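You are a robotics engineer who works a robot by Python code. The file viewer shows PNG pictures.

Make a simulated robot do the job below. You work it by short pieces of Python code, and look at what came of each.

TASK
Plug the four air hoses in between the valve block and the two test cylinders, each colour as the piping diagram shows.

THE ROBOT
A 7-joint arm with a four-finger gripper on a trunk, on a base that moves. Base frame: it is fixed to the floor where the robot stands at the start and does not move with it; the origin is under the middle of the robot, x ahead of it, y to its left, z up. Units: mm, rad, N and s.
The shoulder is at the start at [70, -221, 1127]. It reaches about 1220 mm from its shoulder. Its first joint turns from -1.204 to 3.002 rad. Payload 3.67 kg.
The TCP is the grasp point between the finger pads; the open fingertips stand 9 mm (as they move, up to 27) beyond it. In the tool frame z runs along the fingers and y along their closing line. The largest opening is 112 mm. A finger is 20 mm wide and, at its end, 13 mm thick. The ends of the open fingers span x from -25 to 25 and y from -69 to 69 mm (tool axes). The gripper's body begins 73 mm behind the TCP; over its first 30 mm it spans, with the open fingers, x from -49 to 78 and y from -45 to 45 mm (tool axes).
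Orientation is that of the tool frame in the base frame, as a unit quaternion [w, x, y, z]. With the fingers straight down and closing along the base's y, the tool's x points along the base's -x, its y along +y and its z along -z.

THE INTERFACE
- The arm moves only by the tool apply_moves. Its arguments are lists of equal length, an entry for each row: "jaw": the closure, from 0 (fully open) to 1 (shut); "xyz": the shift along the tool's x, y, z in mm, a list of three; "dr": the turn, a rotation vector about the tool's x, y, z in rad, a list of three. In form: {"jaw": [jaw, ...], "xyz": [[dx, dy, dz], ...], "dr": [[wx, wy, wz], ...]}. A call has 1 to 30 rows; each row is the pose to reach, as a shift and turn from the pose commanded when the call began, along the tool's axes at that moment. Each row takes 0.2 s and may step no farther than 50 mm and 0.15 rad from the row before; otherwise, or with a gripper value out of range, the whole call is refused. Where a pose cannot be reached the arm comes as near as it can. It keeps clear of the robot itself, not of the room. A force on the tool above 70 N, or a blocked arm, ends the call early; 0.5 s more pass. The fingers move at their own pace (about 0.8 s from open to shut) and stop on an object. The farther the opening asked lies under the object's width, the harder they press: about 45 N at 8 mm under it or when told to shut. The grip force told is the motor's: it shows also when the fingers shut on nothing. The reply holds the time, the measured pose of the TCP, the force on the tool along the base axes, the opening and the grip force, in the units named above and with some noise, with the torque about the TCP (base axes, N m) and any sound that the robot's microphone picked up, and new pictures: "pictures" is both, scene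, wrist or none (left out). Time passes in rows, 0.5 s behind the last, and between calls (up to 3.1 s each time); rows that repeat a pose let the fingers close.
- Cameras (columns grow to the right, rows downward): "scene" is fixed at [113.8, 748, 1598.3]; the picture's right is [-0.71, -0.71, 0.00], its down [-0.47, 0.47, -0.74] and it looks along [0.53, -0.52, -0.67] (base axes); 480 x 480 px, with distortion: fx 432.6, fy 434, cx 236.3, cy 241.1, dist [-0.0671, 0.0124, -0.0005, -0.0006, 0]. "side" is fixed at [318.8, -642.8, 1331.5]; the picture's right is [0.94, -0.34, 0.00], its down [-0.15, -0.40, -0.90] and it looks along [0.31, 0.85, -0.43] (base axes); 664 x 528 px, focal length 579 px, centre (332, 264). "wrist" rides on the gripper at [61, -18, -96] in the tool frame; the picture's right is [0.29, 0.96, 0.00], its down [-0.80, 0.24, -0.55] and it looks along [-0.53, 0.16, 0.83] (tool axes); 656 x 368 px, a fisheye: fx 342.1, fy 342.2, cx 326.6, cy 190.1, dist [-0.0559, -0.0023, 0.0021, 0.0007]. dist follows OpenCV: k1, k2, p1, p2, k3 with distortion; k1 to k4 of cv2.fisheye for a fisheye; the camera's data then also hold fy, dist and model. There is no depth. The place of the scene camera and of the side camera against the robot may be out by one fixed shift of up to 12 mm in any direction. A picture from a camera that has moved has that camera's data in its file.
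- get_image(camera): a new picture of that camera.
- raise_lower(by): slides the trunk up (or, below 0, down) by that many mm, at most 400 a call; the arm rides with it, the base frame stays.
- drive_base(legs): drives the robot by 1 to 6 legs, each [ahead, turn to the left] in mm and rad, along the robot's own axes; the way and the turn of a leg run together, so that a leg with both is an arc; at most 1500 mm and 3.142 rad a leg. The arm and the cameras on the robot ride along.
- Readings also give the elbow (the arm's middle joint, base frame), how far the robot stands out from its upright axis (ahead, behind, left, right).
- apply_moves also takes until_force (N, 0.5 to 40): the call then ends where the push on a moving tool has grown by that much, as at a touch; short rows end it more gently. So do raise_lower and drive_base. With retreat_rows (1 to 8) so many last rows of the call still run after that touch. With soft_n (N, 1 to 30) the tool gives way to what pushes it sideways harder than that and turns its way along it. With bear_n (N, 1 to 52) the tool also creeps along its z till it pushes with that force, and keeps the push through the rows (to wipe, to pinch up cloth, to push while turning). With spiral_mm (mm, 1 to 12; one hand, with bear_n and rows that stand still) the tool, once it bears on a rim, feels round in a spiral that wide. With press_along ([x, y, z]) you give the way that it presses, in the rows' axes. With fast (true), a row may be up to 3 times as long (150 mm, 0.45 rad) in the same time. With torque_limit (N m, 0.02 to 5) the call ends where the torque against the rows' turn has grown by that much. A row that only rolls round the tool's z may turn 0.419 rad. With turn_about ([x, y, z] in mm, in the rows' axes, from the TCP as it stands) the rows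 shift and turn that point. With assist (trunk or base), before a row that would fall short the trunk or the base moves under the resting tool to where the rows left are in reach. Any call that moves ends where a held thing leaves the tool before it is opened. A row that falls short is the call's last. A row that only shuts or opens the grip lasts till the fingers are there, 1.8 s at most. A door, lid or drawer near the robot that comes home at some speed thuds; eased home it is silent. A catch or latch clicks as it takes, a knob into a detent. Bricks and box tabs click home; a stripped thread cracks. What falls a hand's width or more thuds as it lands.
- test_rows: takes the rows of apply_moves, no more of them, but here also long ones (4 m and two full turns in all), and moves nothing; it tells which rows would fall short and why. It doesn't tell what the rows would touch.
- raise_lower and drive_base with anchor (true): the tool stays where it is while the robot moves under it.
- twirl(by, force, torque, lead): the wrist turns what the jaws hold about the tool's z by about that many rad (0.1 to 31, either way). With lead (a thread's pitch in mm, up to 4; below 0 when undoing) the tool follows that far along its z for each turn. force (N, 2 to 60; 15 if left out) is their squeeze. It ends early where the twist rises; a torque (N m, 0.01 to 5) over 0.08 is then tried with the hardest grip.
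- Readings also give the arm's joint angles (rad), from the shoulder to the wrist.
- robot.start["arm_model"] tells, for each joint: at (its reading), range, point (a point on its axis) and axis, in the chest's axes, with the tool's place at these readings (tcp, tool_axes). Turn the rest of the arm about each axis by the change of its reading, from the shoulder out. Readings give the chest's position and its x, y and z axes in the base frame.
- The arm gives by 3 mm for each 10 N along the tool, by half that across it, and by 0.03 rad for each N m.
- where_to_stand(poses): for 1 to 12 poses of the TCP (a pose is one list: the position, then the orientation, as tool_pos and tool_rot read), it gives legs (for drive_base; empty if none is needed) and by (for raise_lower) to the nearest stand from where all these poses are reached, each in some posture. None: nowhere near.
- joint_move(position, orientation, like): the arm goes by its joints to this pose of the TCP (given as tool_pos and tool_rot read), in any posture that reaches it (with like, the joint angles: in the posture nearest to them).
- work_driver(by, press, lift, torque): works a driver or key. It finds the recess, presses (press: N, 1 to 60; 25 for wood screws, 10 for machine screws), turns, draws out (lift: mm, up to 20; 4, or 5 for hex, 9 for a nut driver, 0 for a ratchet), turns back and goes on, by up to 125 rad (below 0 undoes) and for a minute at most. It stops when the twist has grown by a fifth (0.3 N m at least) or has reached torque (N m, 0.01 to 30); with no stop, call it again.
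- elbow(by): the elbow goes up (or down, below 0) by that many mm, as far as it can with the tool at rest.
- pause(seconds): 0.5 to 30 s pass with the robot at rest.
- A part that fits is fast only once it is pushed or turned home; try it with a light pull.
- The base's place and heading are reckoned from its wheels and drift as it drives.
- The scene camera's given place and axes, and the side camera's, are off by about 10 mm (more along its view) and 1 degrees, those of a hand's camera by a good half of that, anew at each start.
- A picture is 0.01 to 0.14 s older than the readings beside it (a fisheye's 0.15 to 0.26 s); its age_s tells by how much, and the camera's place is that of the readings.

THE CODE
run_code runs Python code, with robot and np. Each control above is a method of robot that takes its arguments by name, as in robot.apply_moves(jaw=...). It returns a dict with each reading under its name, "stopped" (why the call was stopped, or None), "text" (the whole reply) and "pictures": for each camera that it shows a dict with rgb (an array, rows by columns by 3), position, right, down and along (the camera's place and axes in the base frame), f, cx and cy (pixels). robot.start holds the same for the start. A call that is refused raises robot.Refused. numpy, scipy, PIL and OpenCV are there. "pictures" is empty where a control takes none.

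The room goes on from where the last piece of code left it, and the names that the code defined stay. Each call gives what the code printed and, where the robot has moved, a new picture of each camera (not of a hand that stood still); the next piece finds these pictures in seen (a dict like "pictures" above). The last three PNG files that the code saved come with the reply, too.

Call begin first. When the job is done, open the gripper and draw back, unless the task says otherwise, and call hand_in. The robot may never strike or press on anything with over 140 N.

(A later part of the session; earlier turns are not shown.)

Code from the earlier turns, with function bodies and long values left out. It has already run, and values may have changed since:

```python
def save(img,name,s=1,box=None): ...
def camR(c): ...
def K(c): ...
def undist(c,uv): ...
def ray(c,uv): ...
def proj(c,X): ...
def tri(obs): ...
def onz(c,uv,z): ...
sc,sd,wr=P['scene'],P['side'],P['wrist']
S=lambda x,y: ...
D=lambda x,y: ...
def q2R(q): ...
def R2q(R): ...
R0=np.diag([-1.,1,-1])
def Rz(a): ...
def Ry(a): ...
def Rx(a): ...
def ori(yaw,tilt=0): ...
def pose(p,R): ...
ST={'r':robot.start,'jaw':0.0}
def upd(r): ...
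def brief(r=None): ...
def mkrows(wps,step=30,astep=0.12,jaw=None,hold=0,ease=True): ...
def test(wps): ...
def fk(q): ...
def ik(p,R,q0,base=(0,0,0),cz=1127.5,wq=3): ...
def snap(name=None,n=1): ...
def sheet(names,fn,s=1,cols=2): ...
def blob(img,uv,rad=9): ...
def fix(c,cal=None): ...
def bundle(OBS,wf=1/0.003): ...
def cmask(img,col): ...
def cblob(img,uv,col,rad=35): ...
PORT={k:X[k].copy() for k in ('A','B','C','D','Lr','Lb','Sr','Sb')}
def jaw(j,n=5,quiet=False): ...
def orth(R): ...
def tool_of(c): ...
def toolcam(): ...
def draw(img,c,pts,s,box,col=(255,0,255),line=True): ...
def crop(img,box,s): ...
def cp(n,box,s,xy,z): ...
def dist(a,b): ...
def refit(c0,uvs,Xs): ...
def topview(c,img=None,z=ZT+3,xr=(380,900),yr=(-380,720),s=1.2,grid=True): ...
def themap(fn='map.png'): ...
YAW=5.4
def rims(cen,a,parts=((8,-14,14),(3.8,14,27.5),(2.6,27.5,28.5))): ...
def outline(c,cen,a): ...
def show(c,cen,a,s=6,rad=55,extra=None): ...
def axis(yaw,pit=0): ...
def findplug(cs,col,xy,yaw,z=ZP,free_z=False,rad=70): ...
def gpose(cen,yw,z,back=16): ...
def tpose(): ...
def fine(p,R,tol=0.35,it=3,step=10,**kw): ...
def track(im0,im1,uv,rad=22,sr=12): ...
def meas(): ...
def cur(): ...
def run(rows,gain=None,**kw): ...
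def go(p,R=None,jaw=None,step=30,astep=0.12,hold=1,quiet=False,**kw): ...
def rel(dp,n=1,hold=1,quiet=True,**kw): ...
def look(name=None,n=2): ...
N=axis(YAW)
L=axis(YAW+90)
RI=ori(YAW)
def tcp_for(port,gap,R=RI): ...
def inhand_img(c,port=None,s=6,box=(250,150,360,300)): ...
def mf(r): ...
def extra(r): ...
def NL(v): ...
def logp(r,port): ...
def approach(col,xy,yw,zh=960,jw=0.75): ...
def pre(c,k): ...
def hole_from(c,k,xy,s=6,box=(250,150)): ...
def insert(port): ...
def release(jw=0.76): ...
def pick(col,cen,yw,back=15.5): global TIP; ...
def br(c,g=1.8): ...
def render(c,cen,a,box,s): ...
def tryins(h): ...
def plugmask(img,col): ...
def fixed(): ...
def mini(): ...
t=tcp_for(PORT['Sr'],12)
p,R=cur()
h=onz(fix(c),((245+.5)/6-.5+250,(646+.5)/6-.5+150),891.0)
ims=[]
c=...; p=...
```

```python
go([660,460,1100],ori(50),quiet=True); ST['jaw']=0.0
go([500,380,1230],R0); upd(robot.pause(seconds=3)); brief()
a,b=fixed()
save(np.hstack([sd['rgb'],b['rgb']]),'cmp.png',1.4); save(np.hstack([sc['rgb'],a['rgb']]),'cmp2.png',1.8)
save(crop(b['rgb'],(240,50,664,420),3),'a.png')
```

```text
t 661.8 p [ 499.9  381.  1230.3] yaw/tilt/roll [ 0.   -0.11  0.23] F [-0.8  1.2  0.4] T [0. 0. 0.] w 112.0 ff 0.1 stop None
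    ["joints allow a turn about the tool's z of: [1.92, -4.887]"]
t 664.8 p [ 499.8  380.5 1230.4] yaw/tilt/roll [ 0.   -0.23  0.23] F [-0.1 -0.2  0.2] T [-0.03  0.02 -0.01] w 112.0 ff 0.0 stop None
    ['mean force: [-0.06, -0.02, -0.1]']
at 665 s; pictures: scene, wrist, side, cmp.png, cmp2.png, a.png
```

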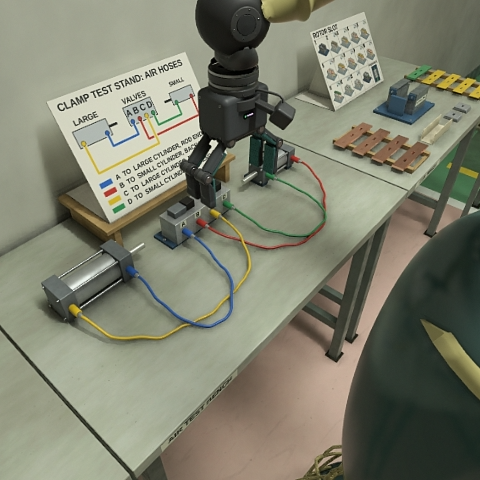

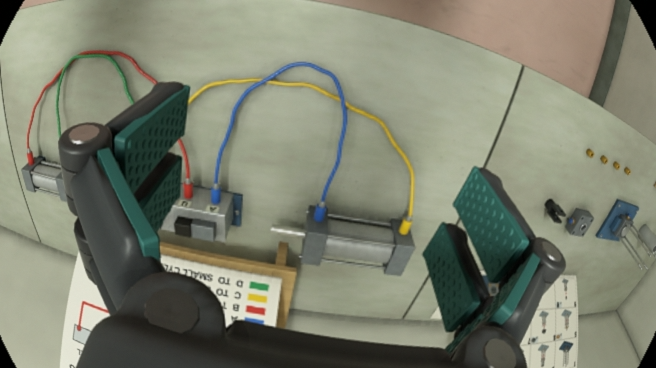

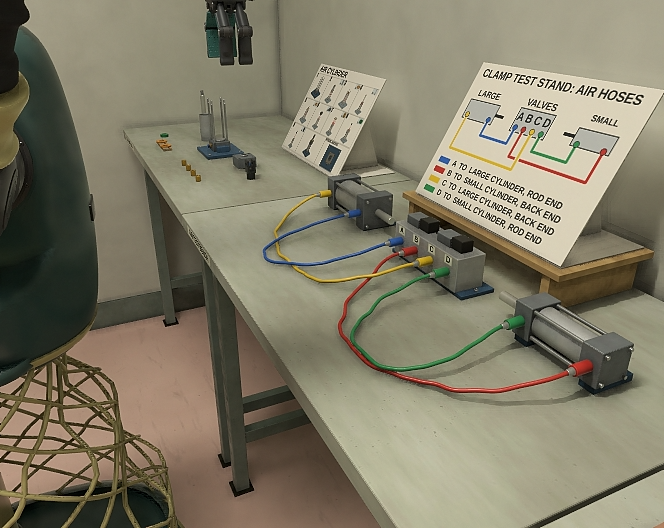

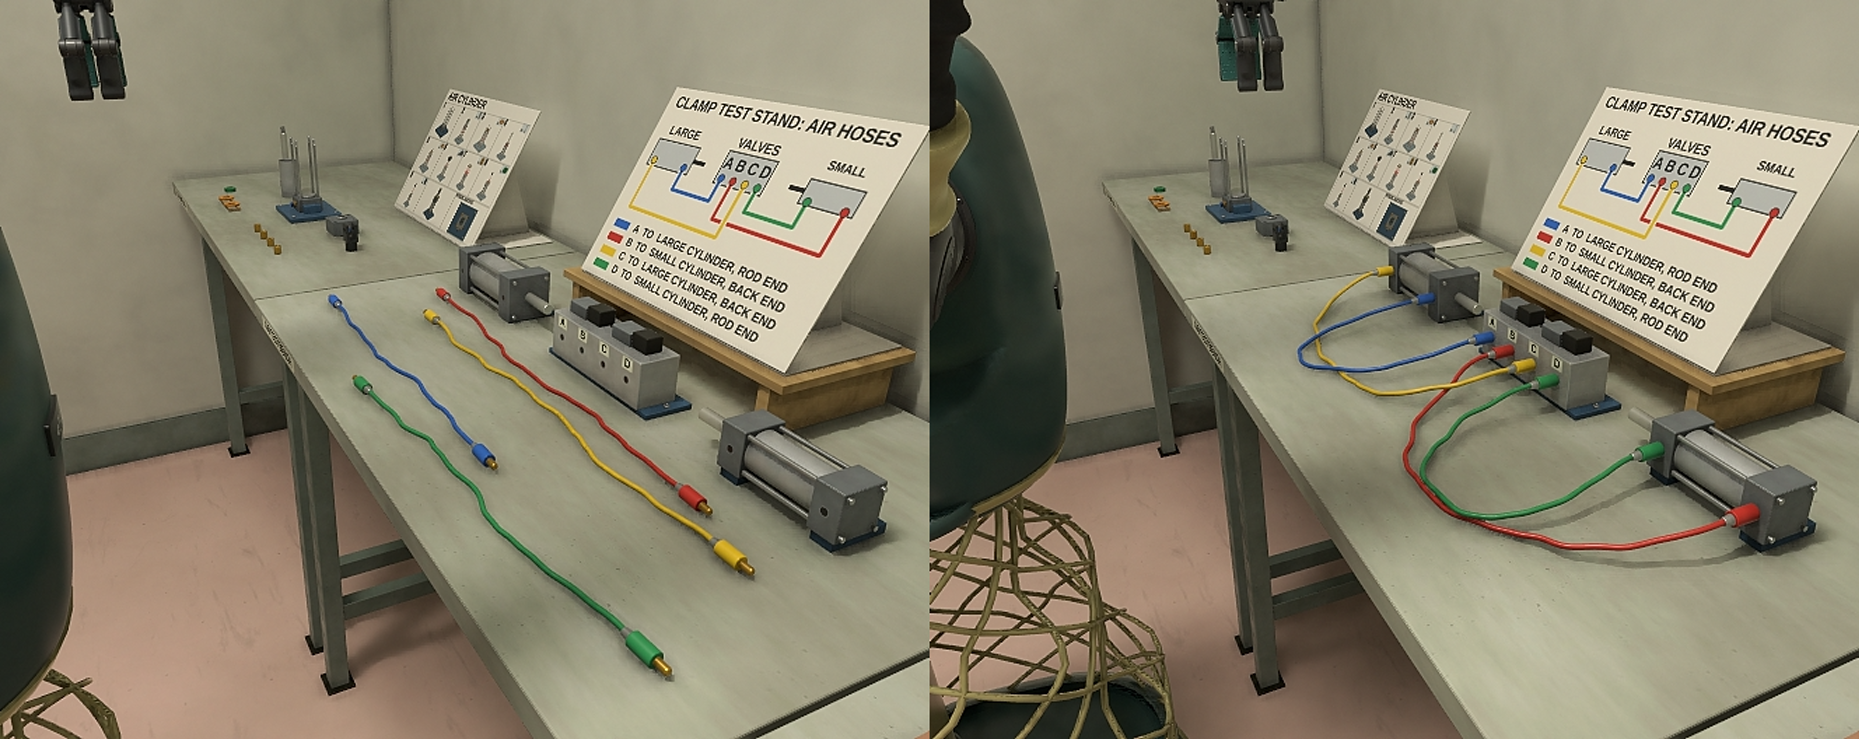

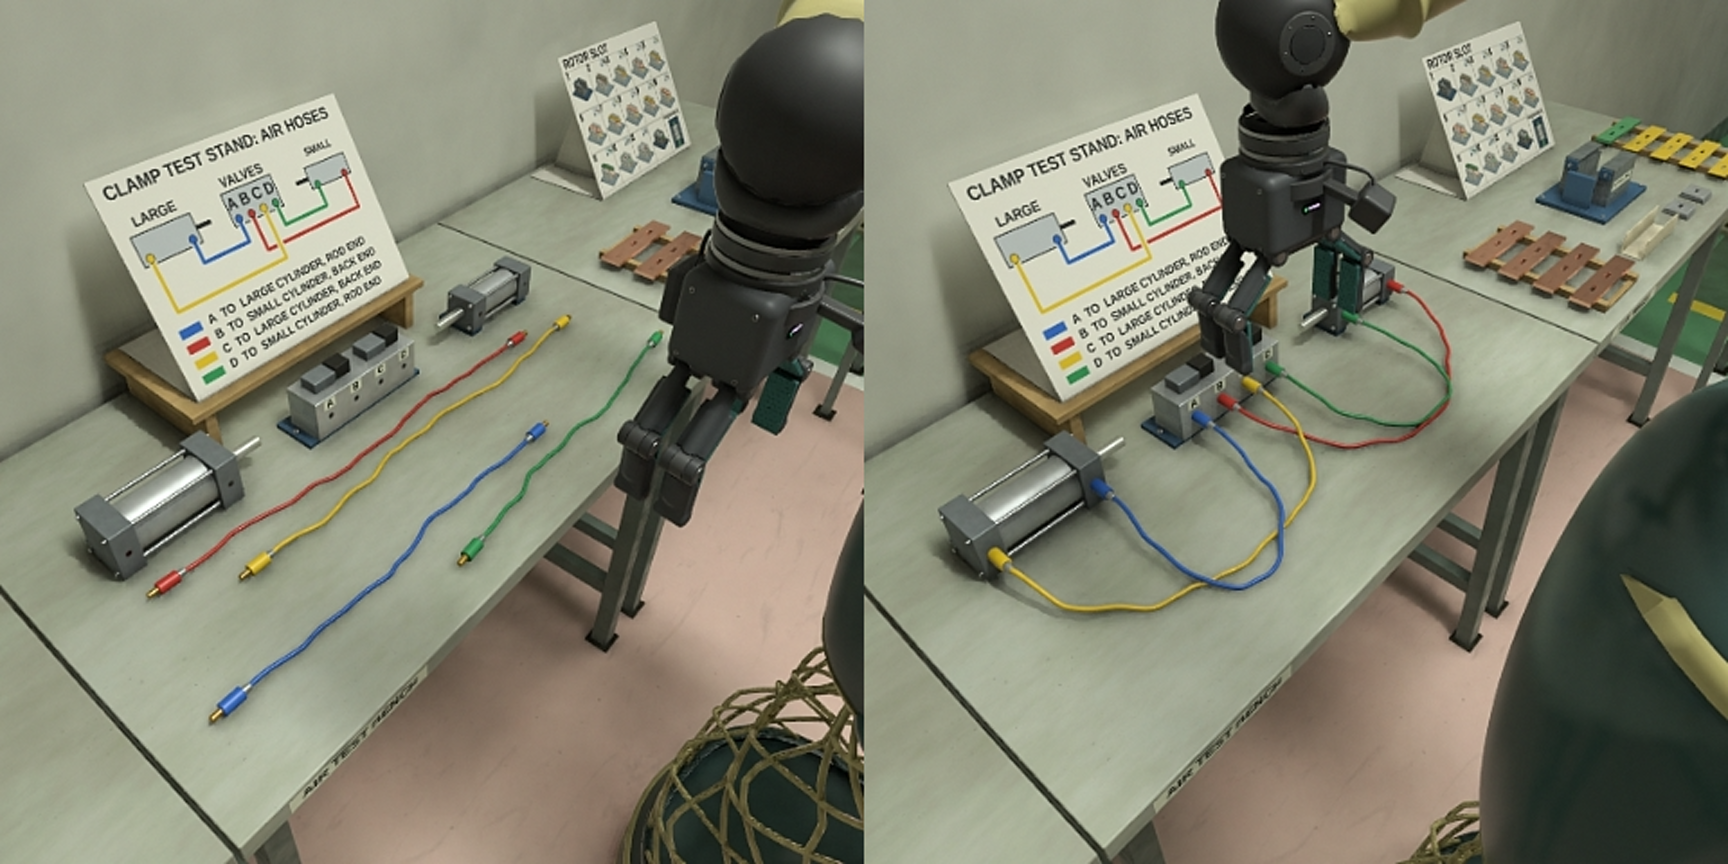

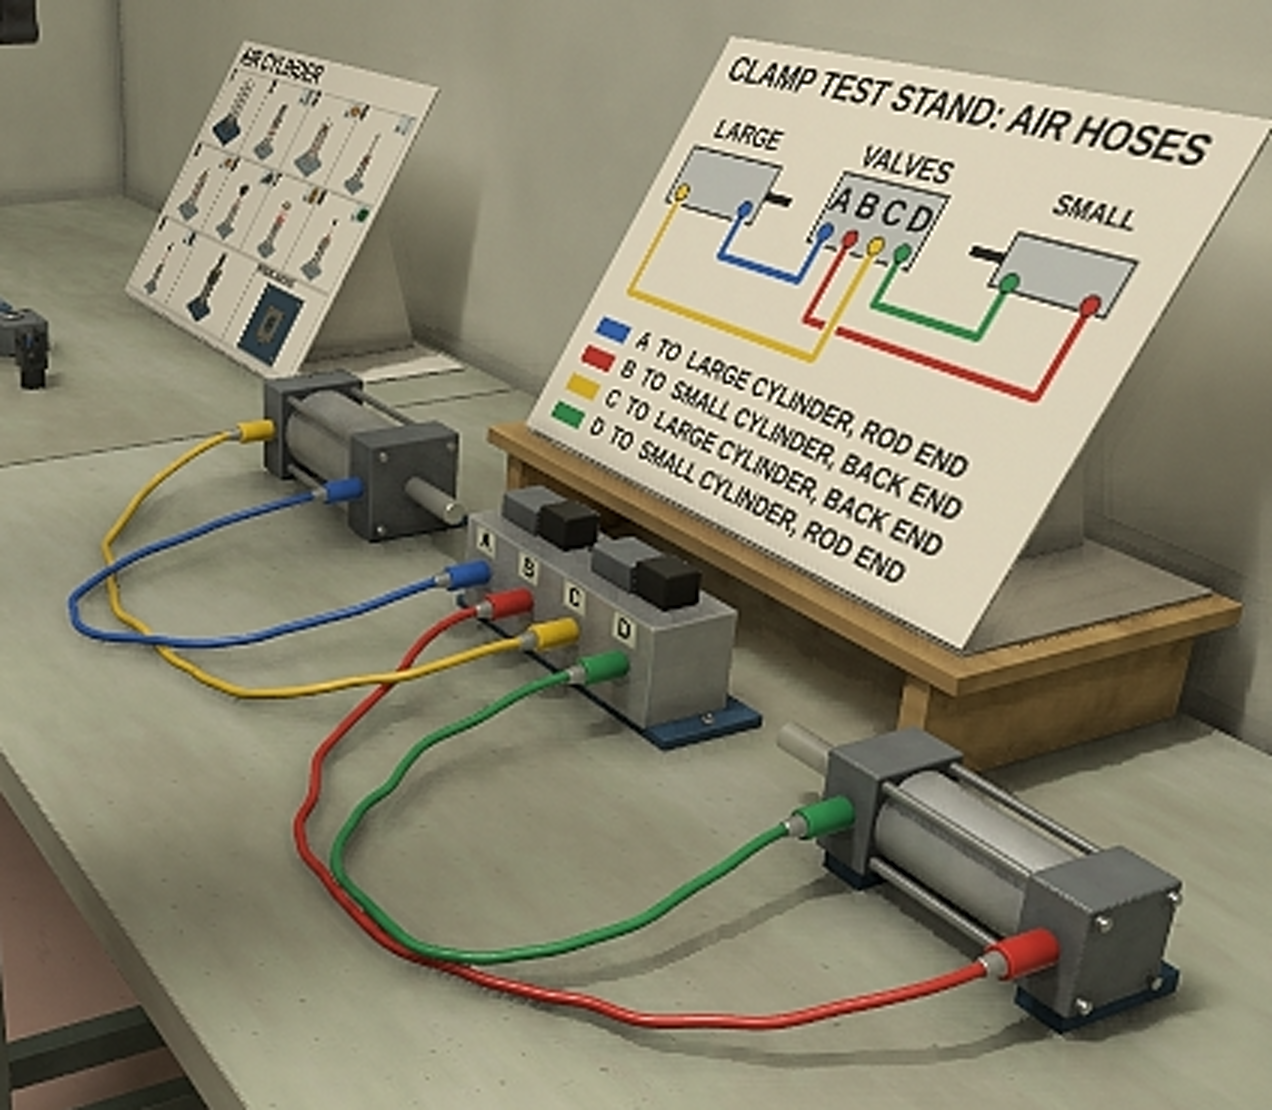

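Request:
hand_in()

```text
Handed in.
```

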